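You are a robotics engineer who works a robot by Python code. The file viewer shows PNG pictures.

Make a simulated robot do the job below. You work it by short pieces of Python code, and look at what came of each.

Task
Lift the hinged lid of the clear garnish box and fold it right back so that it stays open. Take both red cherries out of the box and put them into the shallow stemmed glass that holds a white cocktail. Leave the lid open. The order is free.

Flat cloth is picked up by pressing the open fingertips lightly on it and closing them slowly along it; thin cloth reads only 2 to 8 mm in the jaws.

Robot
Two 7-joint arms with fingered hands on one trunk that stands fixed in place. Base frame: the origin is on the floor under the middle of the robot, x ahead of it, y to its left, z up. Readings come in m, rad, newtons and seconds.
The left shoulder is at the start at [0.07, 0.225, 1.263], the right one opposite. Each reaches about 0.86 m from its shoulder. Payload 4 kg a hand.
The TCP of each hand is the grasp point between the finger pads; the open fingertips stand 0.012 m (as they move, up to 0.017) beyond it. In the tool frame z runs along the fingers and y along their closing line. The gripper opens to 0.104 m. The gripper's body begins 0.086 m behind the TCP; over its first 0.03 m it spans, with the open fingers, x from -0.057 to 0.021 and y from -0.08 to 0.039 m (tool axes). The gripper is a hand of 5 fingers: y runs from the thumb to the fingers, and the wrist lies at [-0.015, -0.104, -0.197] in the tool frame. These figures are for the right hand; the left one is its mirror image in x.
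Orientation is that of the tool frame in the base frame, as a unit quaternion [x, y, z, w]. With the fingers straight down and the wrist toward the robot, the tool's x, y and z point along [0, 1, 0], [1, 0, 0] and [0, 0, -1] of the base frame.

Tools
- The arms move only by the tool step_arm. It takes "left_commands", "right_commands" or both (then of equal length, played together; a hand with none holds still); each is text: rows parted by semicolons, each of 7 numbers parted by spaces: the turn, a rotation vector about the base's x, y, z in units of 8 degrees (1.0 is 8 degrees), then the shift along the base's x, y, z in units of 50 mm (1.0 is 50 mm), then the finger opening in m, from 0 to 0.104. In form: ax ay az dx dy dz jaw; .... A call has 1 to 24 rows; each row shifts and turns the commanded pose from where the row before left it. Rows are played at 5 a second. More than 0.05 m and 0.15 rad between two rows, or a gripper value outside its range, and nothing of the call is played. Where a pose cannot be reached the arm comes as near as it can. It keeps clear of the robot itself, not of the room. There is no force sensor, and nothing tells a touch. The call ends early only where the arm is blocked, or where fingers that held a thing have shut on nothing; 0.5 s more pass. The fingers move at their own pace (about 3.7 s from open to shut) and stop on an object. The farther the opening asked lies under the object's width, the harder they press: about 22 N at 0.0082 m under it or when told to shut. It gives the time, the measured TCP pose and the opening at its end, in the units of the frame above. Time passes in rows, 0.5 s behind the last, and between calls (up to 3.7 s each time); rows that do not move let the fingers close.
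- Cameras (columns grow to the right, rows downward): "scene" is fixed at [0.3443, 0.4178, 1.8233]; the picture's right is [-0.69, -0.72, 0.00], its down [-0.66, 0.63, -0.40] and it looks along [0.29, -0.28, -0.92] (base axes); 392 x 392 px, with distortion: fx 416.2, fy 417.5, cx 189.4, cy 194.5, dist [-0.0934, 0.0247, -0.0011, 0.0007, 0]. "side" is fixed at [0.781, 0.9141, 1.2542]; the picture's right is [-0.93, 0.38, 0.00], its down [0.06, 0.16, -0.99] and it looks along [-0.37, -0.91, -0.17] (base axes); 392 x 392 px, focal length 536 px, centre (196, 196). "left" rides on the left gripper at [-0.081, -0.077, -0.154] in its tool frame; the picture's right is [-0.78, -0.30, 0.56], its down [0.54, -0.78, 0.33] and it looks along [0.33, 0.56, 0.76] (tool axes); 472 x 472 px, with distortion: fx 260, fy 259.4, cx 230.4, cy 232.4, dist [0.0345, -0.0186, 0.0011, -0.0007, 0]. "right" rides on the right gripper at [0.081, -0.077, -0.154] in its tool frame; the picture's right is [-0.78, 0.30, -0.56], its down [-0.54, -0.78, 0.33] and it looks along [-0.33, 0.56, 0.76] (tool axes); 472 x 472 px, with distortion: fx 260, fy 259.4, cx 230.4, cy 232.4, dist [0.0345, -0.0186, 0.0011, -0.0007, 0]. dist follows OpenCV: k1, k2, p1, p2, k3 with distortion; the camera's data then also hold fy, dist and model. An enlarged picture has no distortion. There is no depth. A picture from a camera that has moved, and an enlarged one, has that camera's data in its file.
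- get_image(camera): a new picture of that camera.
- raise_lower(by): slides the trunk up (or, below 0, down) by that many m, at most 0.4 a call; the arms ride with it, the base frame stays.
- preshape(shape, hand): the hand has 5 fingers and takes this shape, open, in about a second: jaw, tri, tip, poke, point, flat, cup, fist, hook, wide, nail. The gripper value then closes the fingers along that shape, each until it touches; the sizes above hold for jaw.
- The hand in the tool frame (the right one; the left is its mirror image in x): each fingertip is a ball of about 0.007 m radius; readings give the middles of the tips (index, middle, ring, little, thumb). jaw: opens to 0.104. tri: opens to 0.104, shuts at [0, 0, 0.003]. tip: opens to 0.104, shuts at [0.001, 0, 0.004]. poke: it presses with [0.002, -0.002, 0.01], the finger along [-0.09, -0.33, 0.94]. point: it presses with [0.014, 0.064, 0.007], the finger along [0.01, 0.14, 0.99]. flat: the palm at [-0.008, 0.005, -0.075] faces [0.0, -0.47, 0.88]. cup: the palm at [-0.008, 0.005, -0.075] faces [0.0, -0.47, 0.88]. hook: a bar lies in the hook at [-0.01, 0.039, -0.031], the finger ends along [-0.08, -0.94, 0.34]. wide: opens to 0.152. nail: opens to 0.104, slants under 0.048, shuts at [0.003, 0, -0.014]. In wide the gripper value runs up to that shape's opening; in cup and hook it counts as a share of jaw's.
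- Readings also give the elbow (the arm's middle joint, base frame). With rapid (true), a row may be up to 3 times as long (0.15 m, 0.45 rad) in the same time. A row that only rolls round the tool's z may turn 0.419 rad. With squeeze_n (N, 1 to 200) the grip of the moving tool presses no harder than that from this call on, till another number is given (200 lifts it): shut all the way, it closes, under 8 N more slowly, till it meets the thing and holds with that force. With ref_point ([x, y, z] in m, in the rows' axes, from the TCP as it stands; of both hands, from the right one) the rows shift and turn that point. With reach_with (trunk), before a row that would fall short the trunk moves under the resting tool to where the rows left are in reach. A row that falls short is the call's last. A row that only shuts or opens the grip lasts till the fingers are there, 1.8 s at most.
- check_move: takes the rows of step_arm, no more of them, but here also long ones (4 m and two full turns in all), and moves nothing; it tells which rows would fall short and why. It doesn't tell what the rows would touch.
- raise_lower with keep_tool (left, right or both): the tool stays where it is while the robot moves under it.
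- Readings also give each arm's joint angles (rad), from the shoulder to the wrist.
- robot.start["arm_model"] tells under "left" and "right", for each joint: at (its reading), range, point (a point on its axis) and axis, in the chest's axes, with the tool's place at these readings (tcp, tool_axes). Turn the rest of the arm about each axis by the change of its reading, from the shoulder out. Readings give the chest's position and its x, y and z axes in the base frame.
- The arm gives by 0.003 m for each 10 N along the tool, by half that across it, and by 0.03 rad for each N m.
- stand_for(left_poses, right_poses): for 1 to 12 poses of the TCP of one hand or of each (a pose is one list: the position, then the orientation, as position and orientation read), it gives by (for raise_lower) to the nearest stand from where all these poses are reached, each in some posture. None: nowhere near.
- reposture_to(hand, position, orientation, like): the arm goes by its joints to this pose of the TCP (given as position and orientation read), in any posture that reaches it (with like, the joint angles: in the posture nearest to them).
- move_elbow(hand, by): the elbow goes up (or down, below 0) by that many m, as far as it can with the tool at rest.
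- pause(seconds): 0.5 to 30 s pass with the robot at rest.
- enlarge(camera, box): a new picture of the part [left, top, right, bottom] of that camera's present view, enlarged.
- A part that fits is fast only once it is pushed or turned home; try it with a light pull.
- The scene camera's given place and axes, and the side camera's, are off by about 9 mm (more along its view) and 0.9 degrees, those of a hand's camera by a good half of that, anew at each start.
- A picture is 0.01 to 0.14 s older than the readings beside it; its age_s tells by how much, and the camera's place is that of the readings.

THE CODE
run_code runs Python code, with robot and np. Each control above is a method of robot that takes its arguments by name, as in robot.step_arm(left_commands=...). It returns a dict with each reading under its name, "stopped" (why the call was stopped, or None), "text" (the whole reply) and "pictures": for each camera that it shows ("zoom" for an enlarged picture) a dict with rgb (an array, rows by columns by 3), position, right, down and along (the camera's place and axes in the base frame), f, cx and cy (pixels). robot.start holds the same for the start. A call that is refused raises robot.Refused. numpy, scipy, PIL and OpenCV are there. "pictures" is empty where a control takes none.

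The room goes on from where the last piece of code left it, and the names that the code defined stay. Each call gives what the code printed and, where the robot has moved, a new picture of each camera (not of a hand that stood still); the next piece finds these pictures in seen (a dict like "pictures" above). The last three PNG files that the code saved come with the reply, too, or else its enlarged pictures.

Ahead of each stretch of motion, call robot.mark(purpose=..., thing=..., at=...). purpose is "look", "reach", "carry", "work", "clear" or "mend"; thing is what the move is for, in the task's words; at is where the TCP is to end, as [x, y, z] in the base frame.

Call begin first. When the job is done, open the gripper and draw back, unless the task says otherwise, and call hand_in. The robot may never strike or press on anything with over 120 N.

Request:
begin()

```text
The code runs in /workdir/runs/start0.
time: 0.0
left_position: [0.3718, 0.3827, 1.3128]
left_orientation: [0.707, 0.707, 0.001, -0.001]
left_gripper_width: 0.1037
left_shape: jaw
left_fingertips: [[-0.0054, 0.0575, 0.0023], [0.0108, 0.0592, 0.0037], [0.0279, 0.0601, -0.0003], [0.0434, 0.0564, -0.0184], [-0.0006, -0.0592, 0.0019]]
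left_joint angles: [-0.009, 1.681, 0.859, 2.075, 1.745, -1.703, 0.59]
left_elbow: [0.0799, 0.5512, 1.3121]
right_position: [0.4399, 0.0391, 1.3048]
right_orientation: [0.708, 0.707, 0.0, 0.0]
right_gripper_width: 0.1038
right_shape: jaw
right_fingertips: [[0.0059, 0.0573, 0.0027], [-0.0107, 0.0584, 0.0044], [-0.0283, 0.0588, 0.0005], [-0.0427, 0.0569, -0.0201], [-0.0003, -0.0594, 0.0022]]
right_joint angles: [2.072, 0.215, -1.316, 1.777, -1.667, 1.817, -1.609]
right_elbow: [0.3528, -0.2749, 1.4223]
trunk travel left (down, up): [-0.758, 0.182]
chest position: [0.0006, 0.0008, 1.263]
chest axes: [[1.0, 0.0, -0.0002], [0.0, 1.0, -0.0002], [0.0002, 0.0002, 1.0]]
at 0 s; pictures: scene, right, left, side
```

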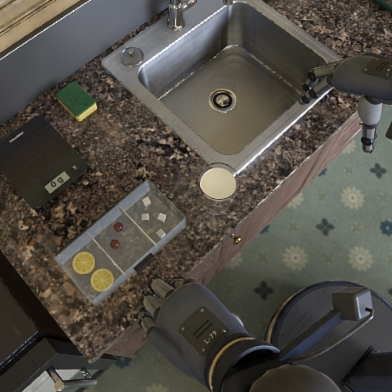

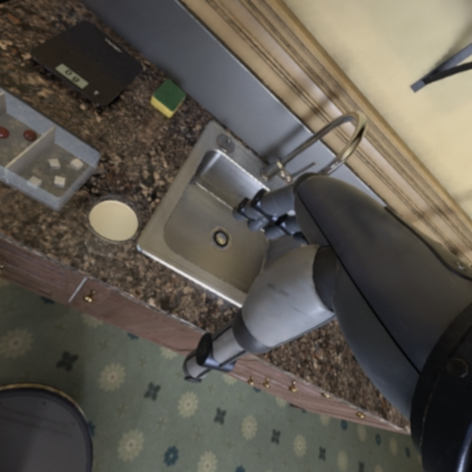

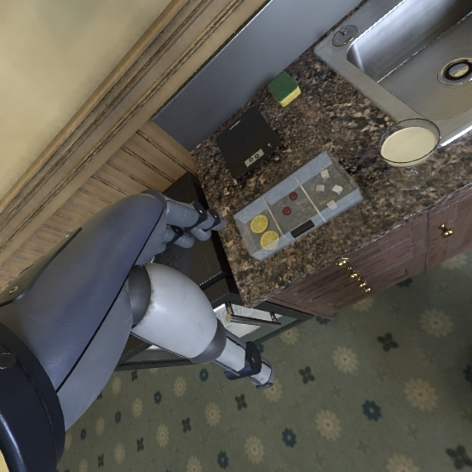

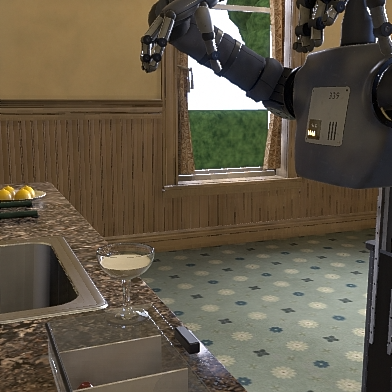

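```python
from PIL import Image
import json
print(robot.start.keys())
for k,v in robot.start['pictures'].items():
    print(k,{a:(b if a!='rgb' else b.shape) for a,b in v.items()})
print(robot.start['arm_model'])
def zoom(cam,box,name):
    r=robot.enlarge(camera=cam,box=box)
    p=r['pictures']['zoom']
    Image.fromarray(p['rgb']).save(name+'.png')
    print(name,{a:(b if a!='rgb' else b.shape) for a,b in p.items()})
    return p
z1=zoom('scene',[45,165,195,315],'z1')
z2=zoom('left',[225,135,375,285],'z2')
z3=zoom('side',[35,222,205,392],'z3')
```

```text
dict_keys(['stopped', 'text', 'time', 'left_position', 'left_orientation', 'left_gripper_width', 'left_shape', 'left_fingertips', 'left_joint angles', 'left_elbow', 'right_position', 'right_orientation', 'right_gripper_width', 'right_shape', 'right_fingertips', 'right_joint angles', 'right_elbow', 'trunk travel left (down, up)', 'chest position', 'chest axes', 'pictures', 'arm_model'])
scene {'position': array([0.3443, 0.4178, 1.8233]), 'right': array([-0.693 , -0.7209,  0.    ]), 'down': array([-0.6599,  0.6343, -0.4027]), 'along': array([ 0.2904, -0.2791, -0.9153]), 'f': 416.2, 'cx': 189.4, 'cy': 194.5, 'fy': 417.5, 'dist': array([-0.0934,  0.0247, -0.0011,  0.0007,  0.    ]), 'model': 'radial', 'age_s': 0.031, 'rgb': (392, 392, 3)}
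right {'position': array([0.3629, 0.1195, 1.4593]), 'right': array([ 0.2951, -0.7762,  0.5571]), 'down': array([-0.7776, -0.5339, -0.332 ]), 'along': array([ 0.5552, -0.3353, -0.7612]), 'f': 260.0, 'cx': 230.4, 'cy': 232.4, 'fy': 259.4, 'dist': array([ 0.0345, -0.0186,  0.0011, -0.0007,  0.    ]), 'model': 'radial', 'age_s': 0.042, 'rgb': (472, 472, 3)}
left {'position': array([0.2966, 0.3012, 1.4654]), 'right': array([-0.2964, -0.776 , -0.5567]), 'down': array([-0.7767,  0.5351, -0.3324]), 'along': array([ 0.5559,  0.3338, -0.7613]), 'f': 260.0, 'cx': 230.4, 'cy': 232.4, 'fy': 259.4, 'dist': array([ 0.0345, -0.0186,  0.0011, -0.0007,  0.    ]), 'model': 'radial', 'age_s': 0.039, 'rgb': (472, 472, 3)}
side {'position': array([0.781 , 0.9141, 1.2542]), 'right': array([-0.9254,  0.3789,  0.    ]), 'down': array([ 0.0649,  0.1585, -0.9852]), 'along': array([-0.3733, -0.9118, -0.1712]), 'f': 535.5, 'cx': 196.0, 'cy': 196.0, 'age_s': 0.024, 'rgb': (392, 392, 3)}
{'left': {'at': [-0.0089, 1.68023, 0.8594, 2.0745, 1.74568, -1.70431, 0.59044], 'range': [[-1.15192, 2.96706], [-0.40143, 2.56563], [-2.56563, 2.56563], [0.03491, 2.51327], [-2.86234, 2.86234], [-2.00713, 2.00713], [-3.00197, 3.00197]], 'point': [[0.0698, 0.1548, 0.0001], [0.0698, 0.2248, 0.0001], [0.0699, 0.3232, 0.011], [0.0833, 0.5511, 0.0512], [0.1469, 0.5129, 0.12], [0.2686, 0.3965, 0.2468], [0.3017, 0.3965, 0.2029]], 'axis': [[0.0, -1.0, -0.0002], [1.0, 0.0, -0.0087], [-0.001, -0.994, -0.1094], [0.7517, 0.0714, -0.6556], [-0.5771, 0.5524, -0.6015], [-0.4451, -0.8303, -0.3354], [-0.6018, 0.0, 0.7986]], 'slides': [False, False, False, False, False, False, False], 'tcp': [0.373, 0.3815, 0.0495], 'tool_axes': [[0.0006, 1.0, 0.0004], [1.0, -0.0006, 0.0], [0.0, 0.0004, -1.0]]}, 'right': {'at': [2.07223, 0.2145, -1.31598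, 1.77605, -1.66661, 1.81724, -1.60902], 'range': [[-1.15192, 2.96706], [-0.40143, 2.56563], [-2.56563, 2.56563], [0.03491, 2.51327], [-2.86234, 2.86234], [-2.00713, 2.00713], [-3.00197, 3.00197]], 'point': [[0.0698, -0.1552, 0.0], [0.0698, -0.2252, 0.0], [0.1546, -0.2463, 0.0465], [0.3537, -0.2766, 0.1614], [0.3592, -0.1808, 0.1935], [0.3346, 0.0235, 0.2395], [0.3677, 0.0235, 0.1955]], 'axis': [[0.0, -1.0, -0.0002], [0.4808, 0.0002, -0.8769], [0.8568, -0.213, 0.4697], [-0.5123, -0.2465, 0.8227], [-0.1165, 0.969, 0.2178], [-0.798, 0.0392, -0.6014], [0.6018, 0.0, -0.7986]], 'slides': [False, False, False, False, False, False, False], 'tcp': [0.4391, 0.0385, 0.0422], 'tool_axes': [[0.0009, 1.0, 0.0007], [1.0, -0.0009, 0.0], [0.0, 0.0007, -1.0]]}}
z1 {'position': array([0.3443, 0.4178, 1.8233]), 'right': array([-0.693 , -0.7209,  0.    ]), 'down': array([-0.6599,  0.6343, -0.4027]), 'along': array([ 0.2904, -0.2791, -0.9153]), 'f': 1065.9, 'cx': 377.4, 'cy': 76.9, 'age_s': 0.031, 'rgb': (392, 392, 3)}
z2 {'position': array([0.2966, 0.3012, 1.4654]), 'right': array([-0.2964, -0.776 , -0.5567]), 'down': array([-0.7767,  0.5351, -0.3324]), 'along': array([ 0.5559,  0.3338, -0.7613]), 'f': 818.7, 'cx': 18.6, 'cy': 306.4, 'age_s': 0.039, 'rgb': (472, 472, 3)}
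z3 {'position': array([0.781 , 0.9141, 1.2542]), 'right': array([-0.9254,  0.3789,  0.    ]), 'down': array([ 0.0649,  0.1585, -0.9852]), 'along': array([-0.3733, -0.9118, -0.1712]), 'f': 1234.8, 'cx': 371.2, 'cy': -60.0, 'age_s': 0.024, 'rgb': (392, 392, 3)}
at 0 s; pictures: z1.png, z2.png, z3.png
```

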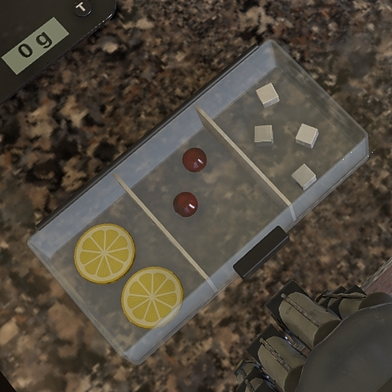

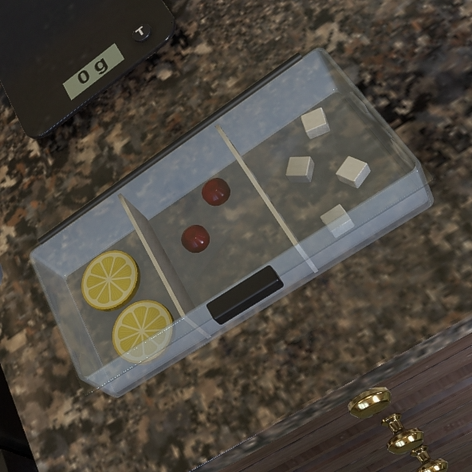

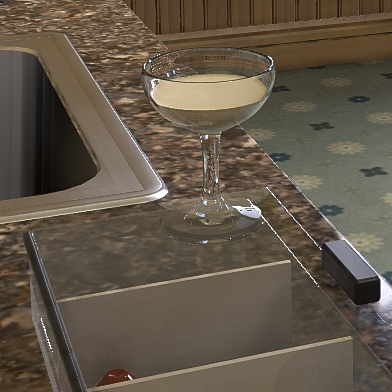

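```python
z4=zoom('right',[0,75,150,225],'z4')
z5=zoom('side',[140,302,230,392],'z5')
z6=zoom('scene',[118,232,178,292],'z6')
```

```text
z4 {'position': array([0.3629, 0.1195, 1.4593]), 'right': array([ 0.2951, -0.7762,  0.5571]), 'down': array([-0.7776, -0.5339, -0.332 ]), 'along': array([ 0.5552, -0.3353, -0.7612]), 'f': 825.0, 'cx': 721.8, 'cy': 495.4, 'age_s': 0.042, 'rgb': (472, 472, 3)}
z5 {'position': array([0.781 , 0.9141, 1.2542]), 'right': array([-0.9254,  0.3789,  0.    ]), 'down': array([ 0.0649,  0.1585, -0.9852]), 'along': array([-0.3733, -0.9118, -0.1712]), 'f': 2332.5, 'cx': 243.9, 'cy': -461.7, 'age_s': 0.024, 'rgb': (392, 392, 3)}
z6 {'position': array([0.3443, 0.4178, 1.8233]), 'right': array([-0.693 , -0.7209,  0.    ]), 'down': array([-0.6599,  0.6343, -0.4027]), 'along': array([ 0.2904, -0.2791, -0.9153]), 'f': 2690.7, 'cx': 465.7, 'cy': -242.3, 'age_s': 0.031, 'rgb': (392, 392, 3)}
at 0 s; pictures: z4.png, z5.png, z6.png
```

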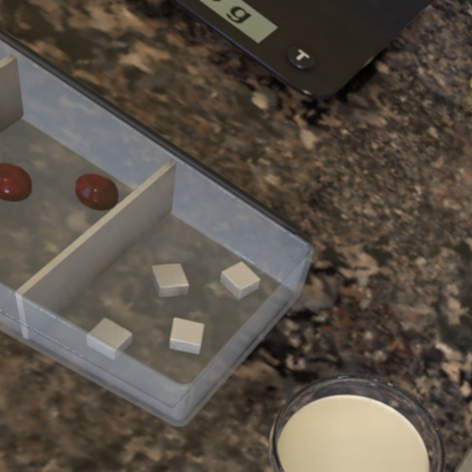

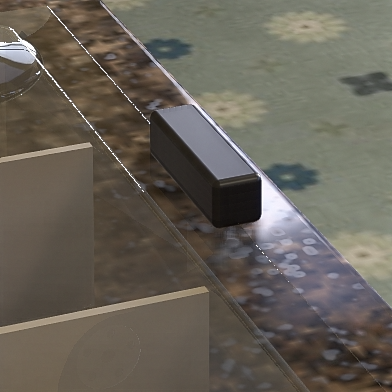

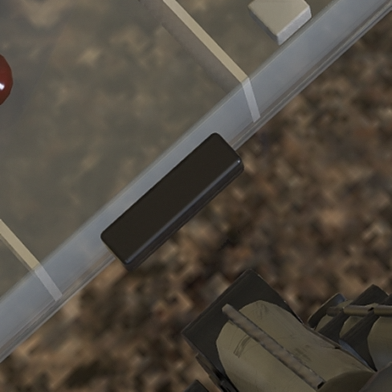

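```python
import cv2
np.set_printoptions(precision=4,suppress=True,linewidth=160)
def ray(p,uv):
    u,v=uv
    if 'dist' in p:
        K=np.array([[p['f'],0,p['cx']],[0,p.get('fy',p['f']),p['cy']],[0,0,1]])
        x,y=cv2.undistortPoints(np.array([[[u,v]]],float),K,np.array(p['dist']))[0,0]
    else:
        x=(u-p['cx'])/p['f'];y=(v-p['cy'])/p.get('fy',p['f'])
    d=x*np.array(p['right'])+y*np.array(p['down'])+np.array(p['along'])
    return np.array(p['position']),d/np.linalg.norm(d)
def proj(p,X):
    d=np.array(X)-p['position']
    c=np.array([d@p['right'],d@p['down'],d@p['along']])
    if 'dist' in p:
        K=np.array([[p['f'],0,p['cx']],[0,p.get('fy',p['f']),p['cy']],[0,0,1]])
        return cv2.projectPoints(c[None],np.zeros(3),np.zeros(3),K,np.array(p['dist']))[0][0,0]
    return np.array([p['cx']+p['f']*c[0]/c[2],p['cy']+p.get('fy',p['f'])*c[1]/c[2]])
def tri(*obs):
    A=np.zeros((3,3));b=np.zeros(3)
    for p,uv in obs:
        o,d=ray(p,uv);M=np.eye(3)-np.outer(d,d);A+=M;b+=M@o
    X=np.linalg.solve(A,b)
    res=[]
    for p,uv in obs:
        o,d=ray(p,uv);res.append(np.linalg.norm(np.cross(X-o,d)))
    return X,np.array(res)
def onz(p,uv,z):
    o,d=ray(p,uv);return o+d*(z-o[2])/d[2]
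print('ch1',tri((z1,(194.5,160)),(z2,(216,191.5)),(z4,(97,191.5))))
print('ch2',tri((z1,(186,204)),(z2,(195.5,238.5)),(z4,(11,182))))
print('div1 far top',tri((z1,(197,108)),(z2,(220,127)),(z4,(172,162)),(z3,(57,301))))
print('div1 near top',tri((z1,(294,207)),(z2,(305,250)),(z4,(18,292)),(z3,(290,261))))
print('div2 far top',tri((z1,(116,175)),(z2,(123,195)),(z4,(14,56))))
print('div2 near top',tri((z1,(211,279)),(z2,(185,318)),(z3,(352,338))))
print('corner far right',tri((z1,(271,39)),(z2,(320,47)),(z4,(313,250)),(z3,(27,232))))
print('corner far left',tri((z1,(26,238)),(z2,(29,254))))
print('corner near right',tri((z1,(369,138)),(z2,(424,170)),(z4,(185,392)),(z3,(268,187))))
print('corner near left',tri((z1,(122,352)),(z2,(82,384))))
print('handle top',tri((z6,(170,198)),(z2,(244,292)),(z5,(207,142))))
print('glass liquid',tri((robot.start['pictures']['scene'],(218,183)),(robot.start['pictures']['left'],(409,143)),(robot.start['pictures']['right'],(113,220)),(z3,(208,92))))
print('glass foot',tri((robot.start['pictures']['left'],(411,176)),(z3,(212,222))))
print('T', tri((z1,(82,7)),(z2,(141,31)),(z4,(301,56))))
```

```text
ch1 (array([0.6614, 0.3332, 0.9549]), array([0.016 , 0.0131, 0.004 ]))
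ch2 (array([0.6364, 0.3628, 0.9555]), array([0.0152, 0.0132, 0.0036]))
div1 far top (array([0.6997, 0.3076, 0.9653]), array([0.018 , 0.0109, 0.0096, 0.0064]))
div1 near top (array([0.575 , 0.306 , 0.9665]), array([0.0173, 0.0114, 0.0088, 0.0058]))
div2 far top (array([0.6825, 0.3903, 0.9903]), array([0.015 , 0.012 , 0.0032]))
div2 near top (array([0.5775, 0.3924, 0.9629]), array([0.0153, 0.0143, 0.0026]))
corner far right (array([0.7038, 0.2199, 0.9678]), array([0.0197, 0.0118, 0.0101, 0.0063]))
corner far left (array([0.6896, 0.4748, 0.993 ]), array([0.015, 0.015]))
corner near right (array([0.5688, 0.2212, 0.9779]), array([0.0177, 0.0111, 0.0037, 0.0041]))
corner near left (array([0.5628, 0.4726, 1.0034]), array([0.0143, 0.0143]))
handle top (array([0.5611, 0.3484, 0.9813]), array([0.0138, 0.0126, 0.0019]))
glass liquid (array([0.5744, 0.1267, 1.0118]), array([0.0184, 0.0081, 0.0109, 0.0041]))
glass foot (array([0.572 , 0.1348, 0.9146]), array([0.0084, 0.0084]))
T (array([0.8416, 0.3161, 0.9587]), array([0.0192, 0.0136, 0.006 ]))
at 0 s; pictures: none, as the robot has not moved
```

```python
def tiles(cam,box=None,size=None):
    N=392 if cam in('scene','side') else 472
    if box is None: box=[0,0,N,N]
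    if size is None: size=N//4
    out=[]
    xs=np.linspace(box[0],box[2]-size,int(np.ceil((box[2]-box[0]-size)/(size*0.9)))+1).round().astype(int)
    ys=np.linspace(box[1],box[3]-size,int(np.ceil((box[3]-box[1]-size)/(size*0.9)))+1).round().astype(int)
    for y in ys:
        for x in xs:
            out.append(robot.enlarge(camera=cam,box=[int(x),int(y),int(x+size),int(y+size)])['pictures']['zoom'])
    return out
def mosaic(ts,f=None):
    if f is None: f=np.mean([t['f'] for t in ts])
    n=ts[0]['rgb'].shape[0]
    x0=min((0-t['cx'])/t['f'] for t in ts);x1=max((n-t['cx'])/t['f'] for t in ts)
    y0=min((0-t['cy'])/t['f'] for t in ts);y1=max((n-t['cy'])/t['f'] for t in ts)
    W=int((x1-x0)*f);H=int((y1-y0)*f);cx=-x0*f;cy=-y0*f
    img=np.zeros((H,W,3),np.uint8)
    for t in ts:
        s=f/t['f']
        # pixel-centre convention: centre of pixel i is i+0.5
        M=np.array([[s,0,cx-s*t['cx']+0.5*s-0.5],[0,s,cy-s*t['cy']+0.5*s-0.5]])
        w=cv2.warpAffine(t['rgb'],M,(W,H),flags=cv2.INTER_LINEAR,borderMode=cv2.BORDER_REPLICATE)
        m=cv2.warpAffine(np.ones(t['rgb'].shape[:2],np.uint8),M,(W,H),flags=cv2.INTER_NEAREST)>0
        img[m]=w[m]
    p={k:ts[0][k] for k in('position','right','down','along')}
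    p.update(f=f,cx=cx-0.5,cy=cy-0.5,rgb=img)
    return p
import time
t=time.time()
M0={}
M0['scene']=mosaic(tiles('scene'))
M0['left']=mosaic(tiles('left',[150,0,472,400]))
M0['right']=mosaic(tiles('right',[0,0,420,420]))
M0['side']=mosaic(tiles('side'))
print(time.time()-t)
for k in M0:
    Image.fromarray(M0[k]['rgb']).save('m0_'+k+'.png');print(k,M0[k]['rgb'].shape,M0[k]['f'],M0[k]['cx'],M0[k]['cy'])
```

```text
30.606717824935913
scene (1569, 1574, 3) 1604.0520000000001 760.4123539412675 776.6721661308989
left (1603, 1292, 3) 1044.6916666666666 321.53799791866794 934.5396911478599
right (1679, 1677, 3) 1045.9812499999998 919.4545460030893 931.1685665669048
side (1568, 1568, 3) 2142.1 783.5 783.5
at 0 s; pictures: m0_left.png, m0_right.png, m0_side.png
```

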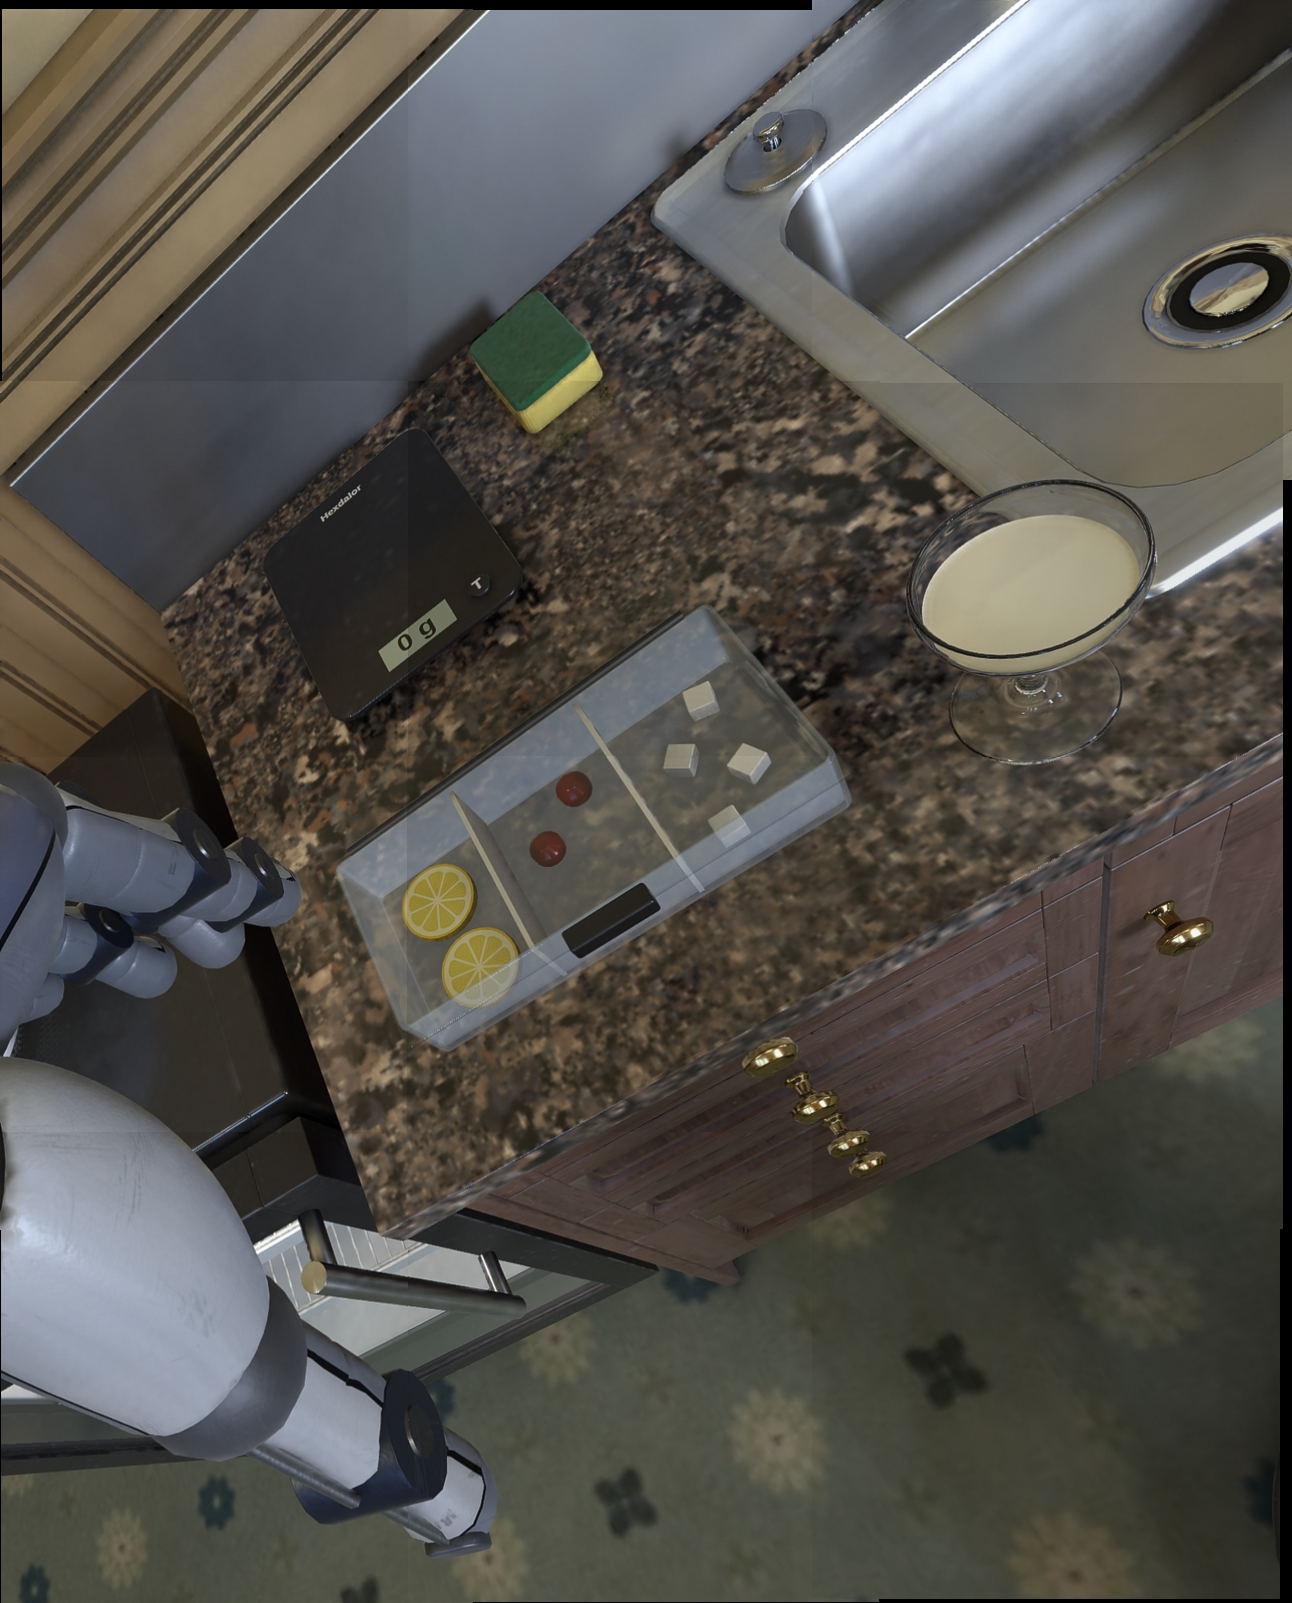

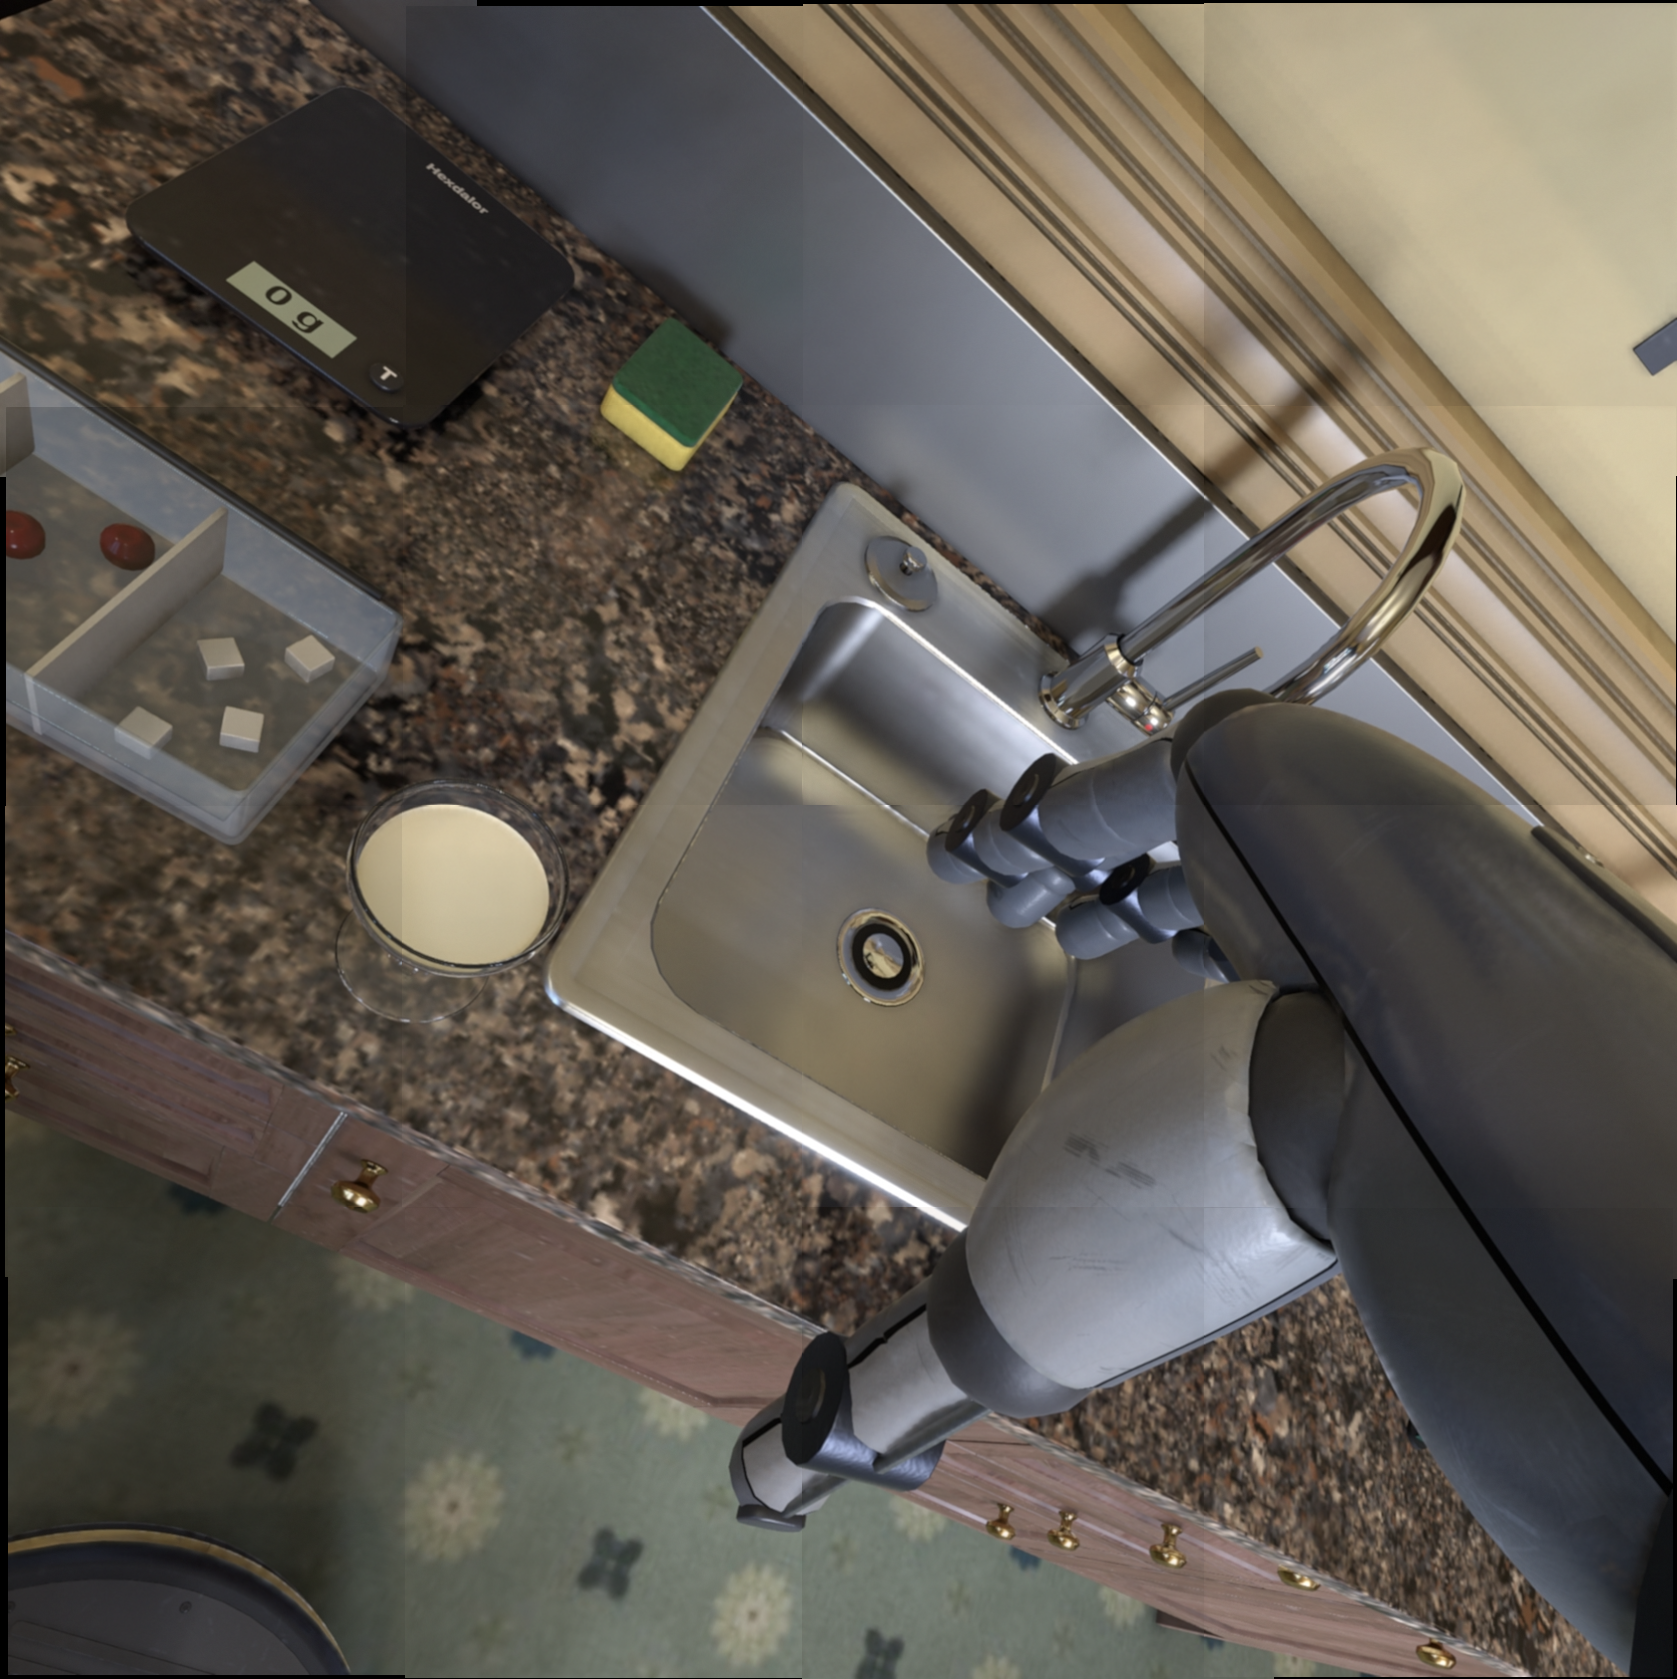

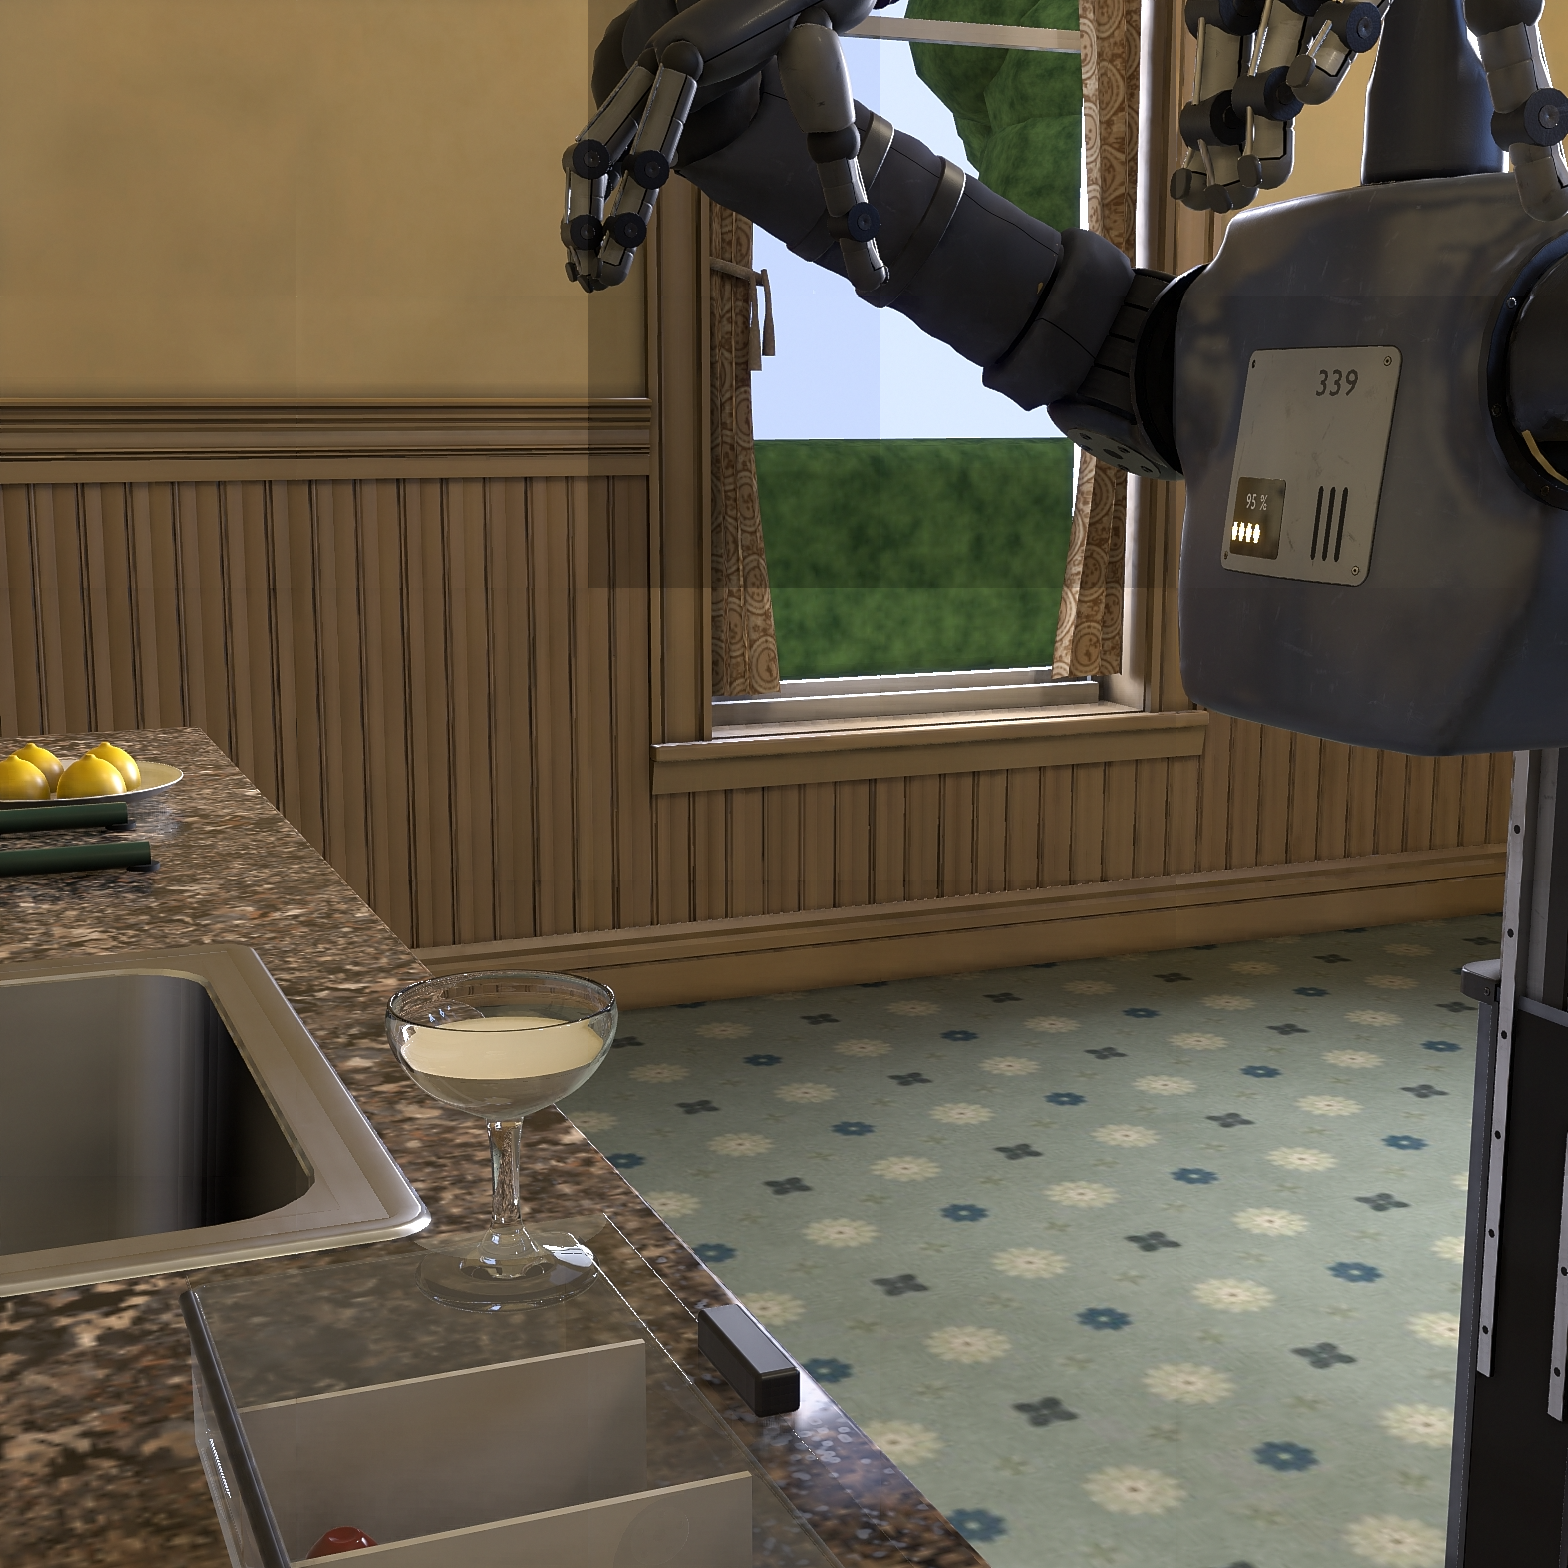

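View /workdir/runs/start0/m0_scene.png

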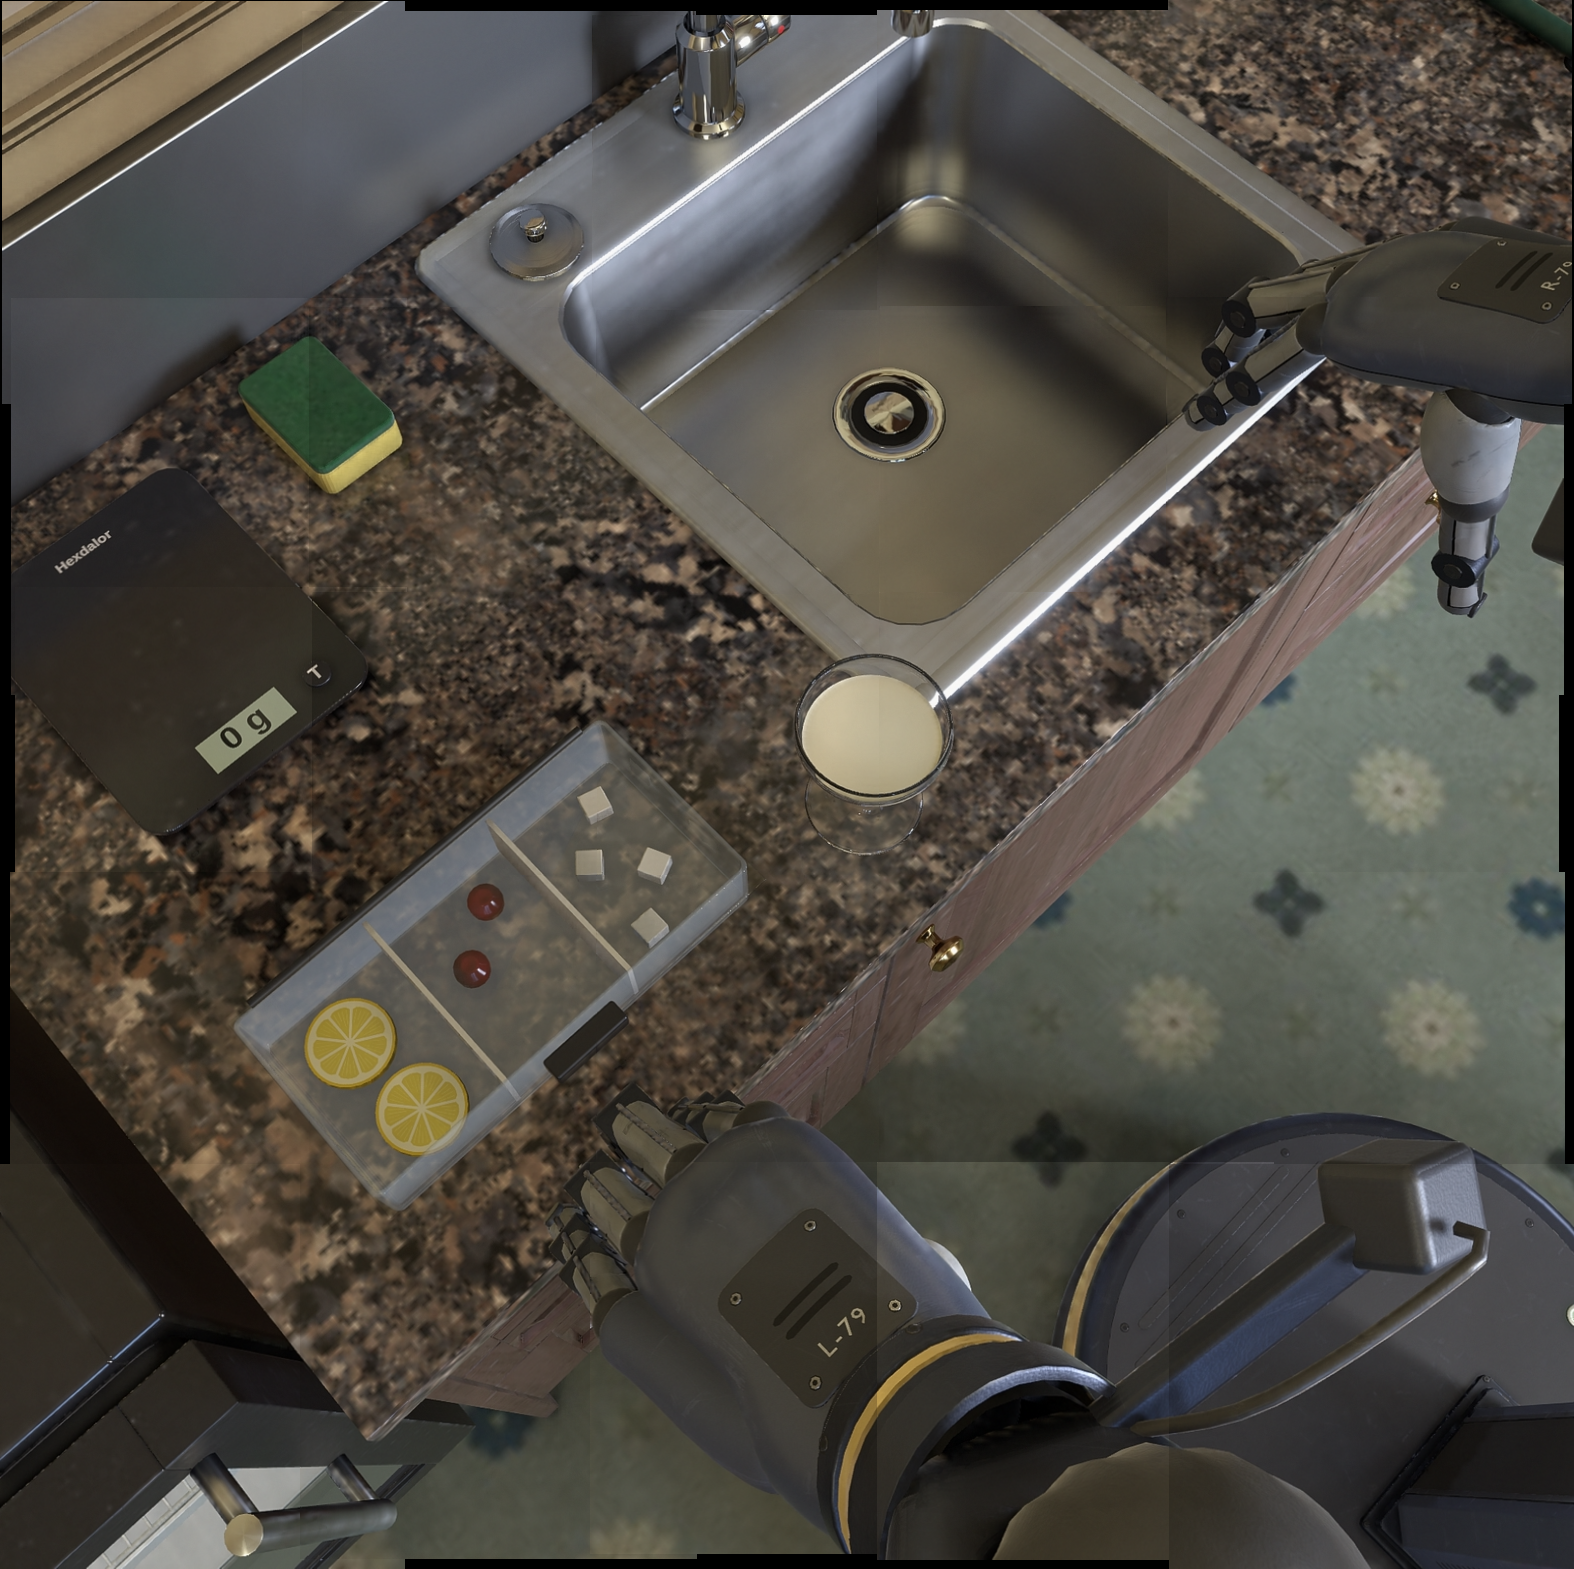

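```python
def projN(p,X):
    d=np.asarray(X)-p['position']
    z=d@p['along']
    return np.stack([p['cx']+p['f']*(d@p['right'])/z,p['cy']+p['f']*(d@p['down'])/z],-1)
def ortho(p,z,xr,yr,res):
    xs=np.arange(xr[1],xr[0],-res);ys=np.arange(yr[1],yr[0],-res)
    X,Y=np.meshgrid(xs,ys,indexing='ij')
    P=np.stack([X,Y,np.full_like(X,z)],-1)
    uv=projN(p,P).astype(np.float32)
    return cv2.remap(p['rgb'],uv[...,0],uv[...,1],cv2.INTER_LINEAR),uv
sift=cv2.SIFT_create(contrastThreshold=0.02)
def pmatch(pa,pb,z,xr,yr,res,thr=1.5,maxd=0.08):
    A,ua=ortho(pa,z,xr,yr,res);B,ub=ortho(pb,z,xr,yr,res)
    cl=cv2.createCLAHE(2,(8,8))
    ka,da=sift.detectAndCompute(cl.apply(cv2.cvtColor(A,cv2.COLOR_RGB2GRAY)),None)
    kb,db=sift.detectAndCompute(cl.apply(cv2.cvtColor(B,cv2.COLOR_RGB2GRAY)),None)
    qa=np.array([k.pt for k in ka]);qb=np.array([k.pt for k in kb])
    m=cv2.BFMatcher().knnMatch(da,db,k=2)
    g=[(a.queryIdx,a.trainIdx) for a,b in m if a.distance<0.8*b.distance and np.linalg.norm(qa[a.queryIdx]-qb[a.trainIdx])*res<maxd]
    if len(g)<8: print('few',len(g));return np.zeros((0,2)),np.zeros((0,2))
    g=np.array(g);a=qa[g[:,0]];b=qb[g[:,1]]
    H,inl=cv2.findHomography(a,b,cv2.RANSAC,thr);inl=inl[:,0]>0
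    print(len(g),inl.sum(),'mean shift mm',(b-a)[inl].mean(0)*res*1000)
    f=lambda p,q:projN(p,np.c_[xr[1]-q[:,1]*res,yr[1]-q[:,0]*res,np.full(len(q),z)])
    return f(pa,a[inl]),f(pb,b[inl])
MC={}
for a,b in [('scene','left'),('scene','right'),('left','right'),('side','right'),('side','scene')]:
    MC[a,b]=pmatch(M0[a],M0[b],0.92,(0.45,1.1),(-0.7,0.6),0.0007,thr=1.5 if a!='side' else 3)
ims=[ortho(M0[k],0,(-1,1.0),(-2,1),0.004)[0] for k in M0]
Image.fromarray(np.vstack([np.hstack(ims[:2]),np.hstack(ims[2:])])).save('floor.png')
```

```text
4260 4108 mean shift mm [-31.6478  14.2365]
3336 3267 mean shift mm [-29.7869  10.038 ]
3230 3128 mean shift mm [ 4.5987 -2.0347]
887 882 mean shift mm [-12.5786   7.7047]
1223 1221 mean shift mm [25.6793  4.7021]
at 0 s; pictures: floor.png
```

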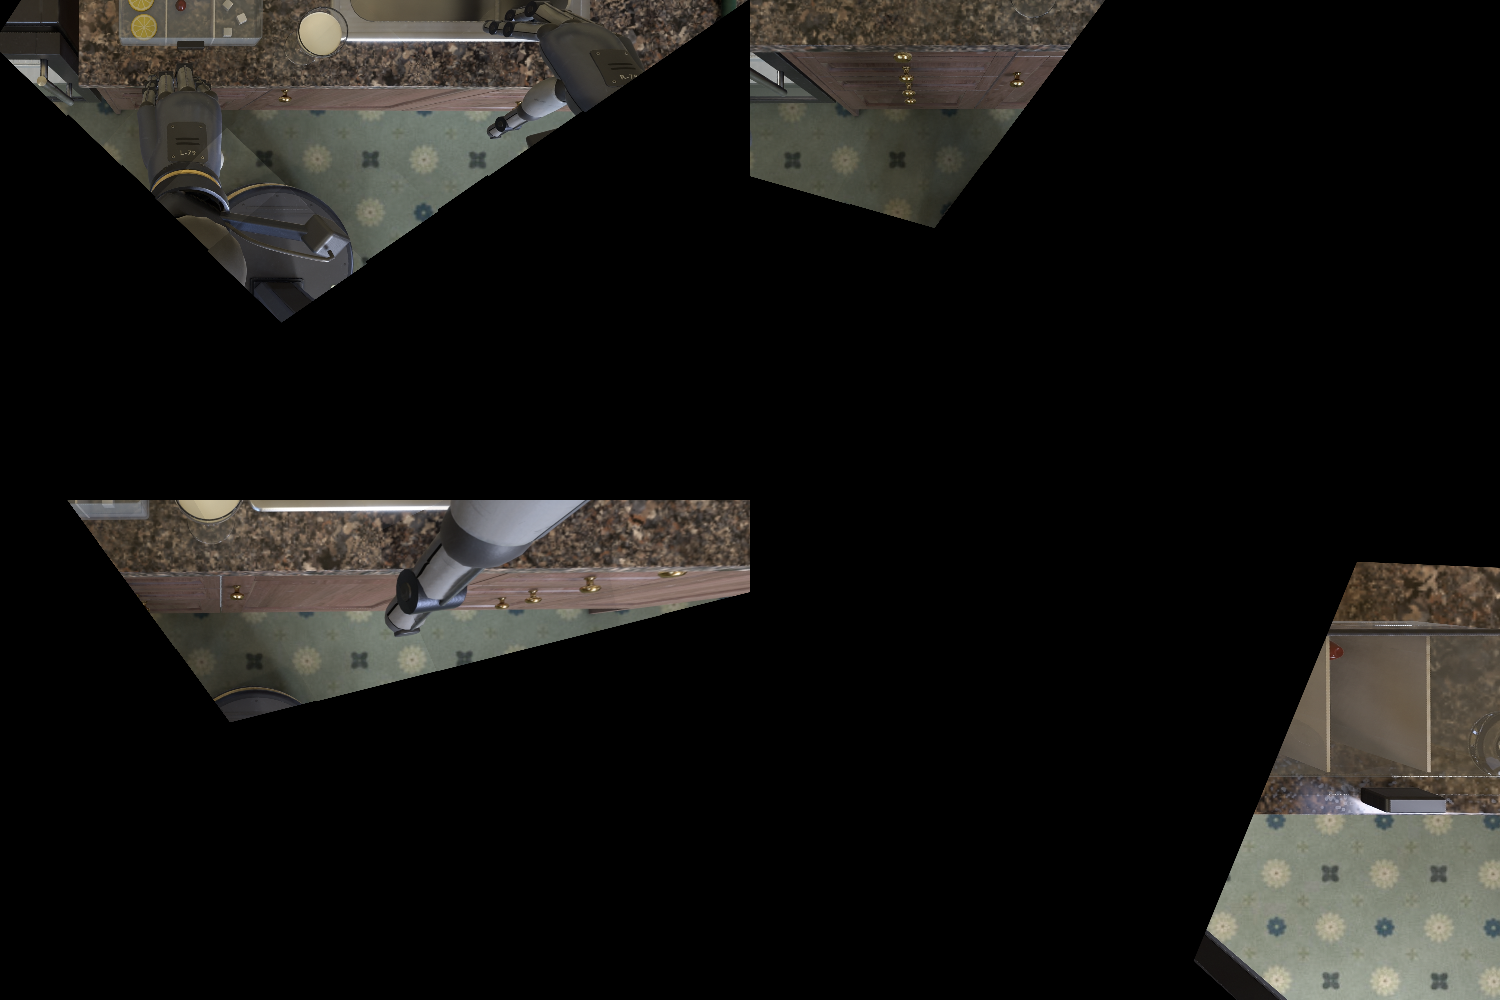

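```python
from scipy.spatial.transform import Rotation as Rot
from scipy.optimize import least_squares
def corr(p,e):
    # e: rotvec(3), shift(3) in the camera's own axes
    R=np.stack([p['right'],p['down'],p['along']],1)
    U,_,Vt=np.linalg.svd(R);R=U@Vt
    R2=R@Rot.from_rotvec(e[:3]).as_matrix()
    q=dict(p);q['position']=np.array(p['position'])+R@e[3:6];q['right'],q['down'],q['along']=R2.T
    return q
def onzN(p,uv,z):
    uv=np.atleast_2d(np.asarray(uv,float))
    d=((uv[:,0]-p['cx'])/p['f'])[:,None]*p['right']+((uv[:,1]-p['cy'])/p['f'])[:,None]*p['down']+p['along']
    return p['position']+d*((z-p['position'][2])/d[:,2])[:,None]
cams=['scene','side','left','right']
rng=np.random.default_rng(0)
SM={k:(lambda i:(a[i],b[i]))(rng.choice(len(a),300,replace=False)) for k,(a,b) in MC.items()}
S=robot.start
def tipw(s,h,i):
    return np.array(s[h+'_position'])+Rot.from_quat(s[h+'_orientation']).apply(s[h+'_fingertips'][i])
tipobs=[('scene','right',4,(1460,595),5),('side','right',4,(869,283),4),('side','left',4,(1545,195),6),('left','left',4,(450,1503),15),('right','right',4,(775,1480),15)]
def res(x,usetips=False):
    P={c:corr(M0[c],x[6*i:6*i+6]) for i,c in enumerate(cams)}
    r=[]
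    for (a,b),(ua,ub) in SM.items():
        d=(onzN(P[a],ua,x[24])-onzN(P[b],ub,x[24]))[:,:2]
        r.append(d.ravel()/(0.0005 if a!='side' else 0.001))
    for i,c in enumerate(cams):
        s=1 if i<2 else 0.55
        r.append(x[6*i:6*i+3]/(np.radians(0.9)*s/1.5));r.append(x[6*i+3:6*i+6]/(np.array([.006,.006,.01])*s))
    if usetips:
        for c,h,i,uv,sg in tipobs: r.append((projN(P[c],tipw(S,h,i))-uv)/sg)
    return np.concatenate(r)
for ut in (False,True):
    x0=np.zeros(25);x0[24]=0.92
    sol=least_squares(res,x0,args=(ut,),x_scale=0.01)
    X=sol.x
    print('zc',X[24],'rms',np.sqrt(np.mean(sol.fun**2)))
    cov=np.linalg.inv(sol.jac.T@sol.jac);print('sd zc',np.sqrt(cov[24,24]))
    for i,c in enumerate(cams): print(c,np.degrees(X[6*i:6*i+3]),X[6*i+3:6*i+6]*1000)
    E={c:X[6*i:6*i+6] for i,c in enumerate(cams)}
    P0={c:corr(M0[c],E[c]) for c in cams}
    for c,h,i,uv,sg in tipobs: print(c,h,projN(P0[c],tipw(S,h,i)),uv)
```

```text
zc 0.9186829007096662 rms 0.3112517688734413
sd zc 0.005392486051988269
scene [-0.8444 -0.7261 -0.3544] [-2.2675  6.3438  5.8026]
side [-0.4361 -0.0472 -0.0862] [ 5.6453 -3.3606 21.6312]
left [-0.0159  0.2672 -0.1026] [-1.3493 -5.0292 -3.1228]
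right [0.0312 0.2741 0.3799] [-3.2344  0.1187  2.4974]
scene right [1470.8787  589.7512] (1460, 595)
side right [864.0649 278.502 ] (869, 283)
side left [1559.0113  197.2126] (1545, 195)
left left [ 447.8017 1515.9606] (450, 1503)
right right [ 807.0326 1486.3871] (775, 1480)
zc 0.9144905714860485 rms 0.314675410785628
sd zc 0.0026665063036451636
scene [-0.8414 -0.7542 -0.4238] [-2.1617  5.3351 -1.5212]
side [-0.4364 -0.1226 -0.0982] [ 5.6716 -1.9632 13.2576]
left [-0.0564  0.2439 -0.1608] [-2.0746 -4.6349 -6.4006]
right [0.0721 0.2508 0.3218] [-0.1181  1.2538  0.8683]
scene right [1463.1291  595.4122] (1460, 595)
side right [866.223  279.6712] (869, 283)
side left [1552.0486  199.8871] (1545, 195)
left left [ 449.6581 1500.6778] (450, 1503)
right right [ 786.9179 1473.8802] (775, 1480)
at 0 s; pictures: none, as the robot has not moved
```

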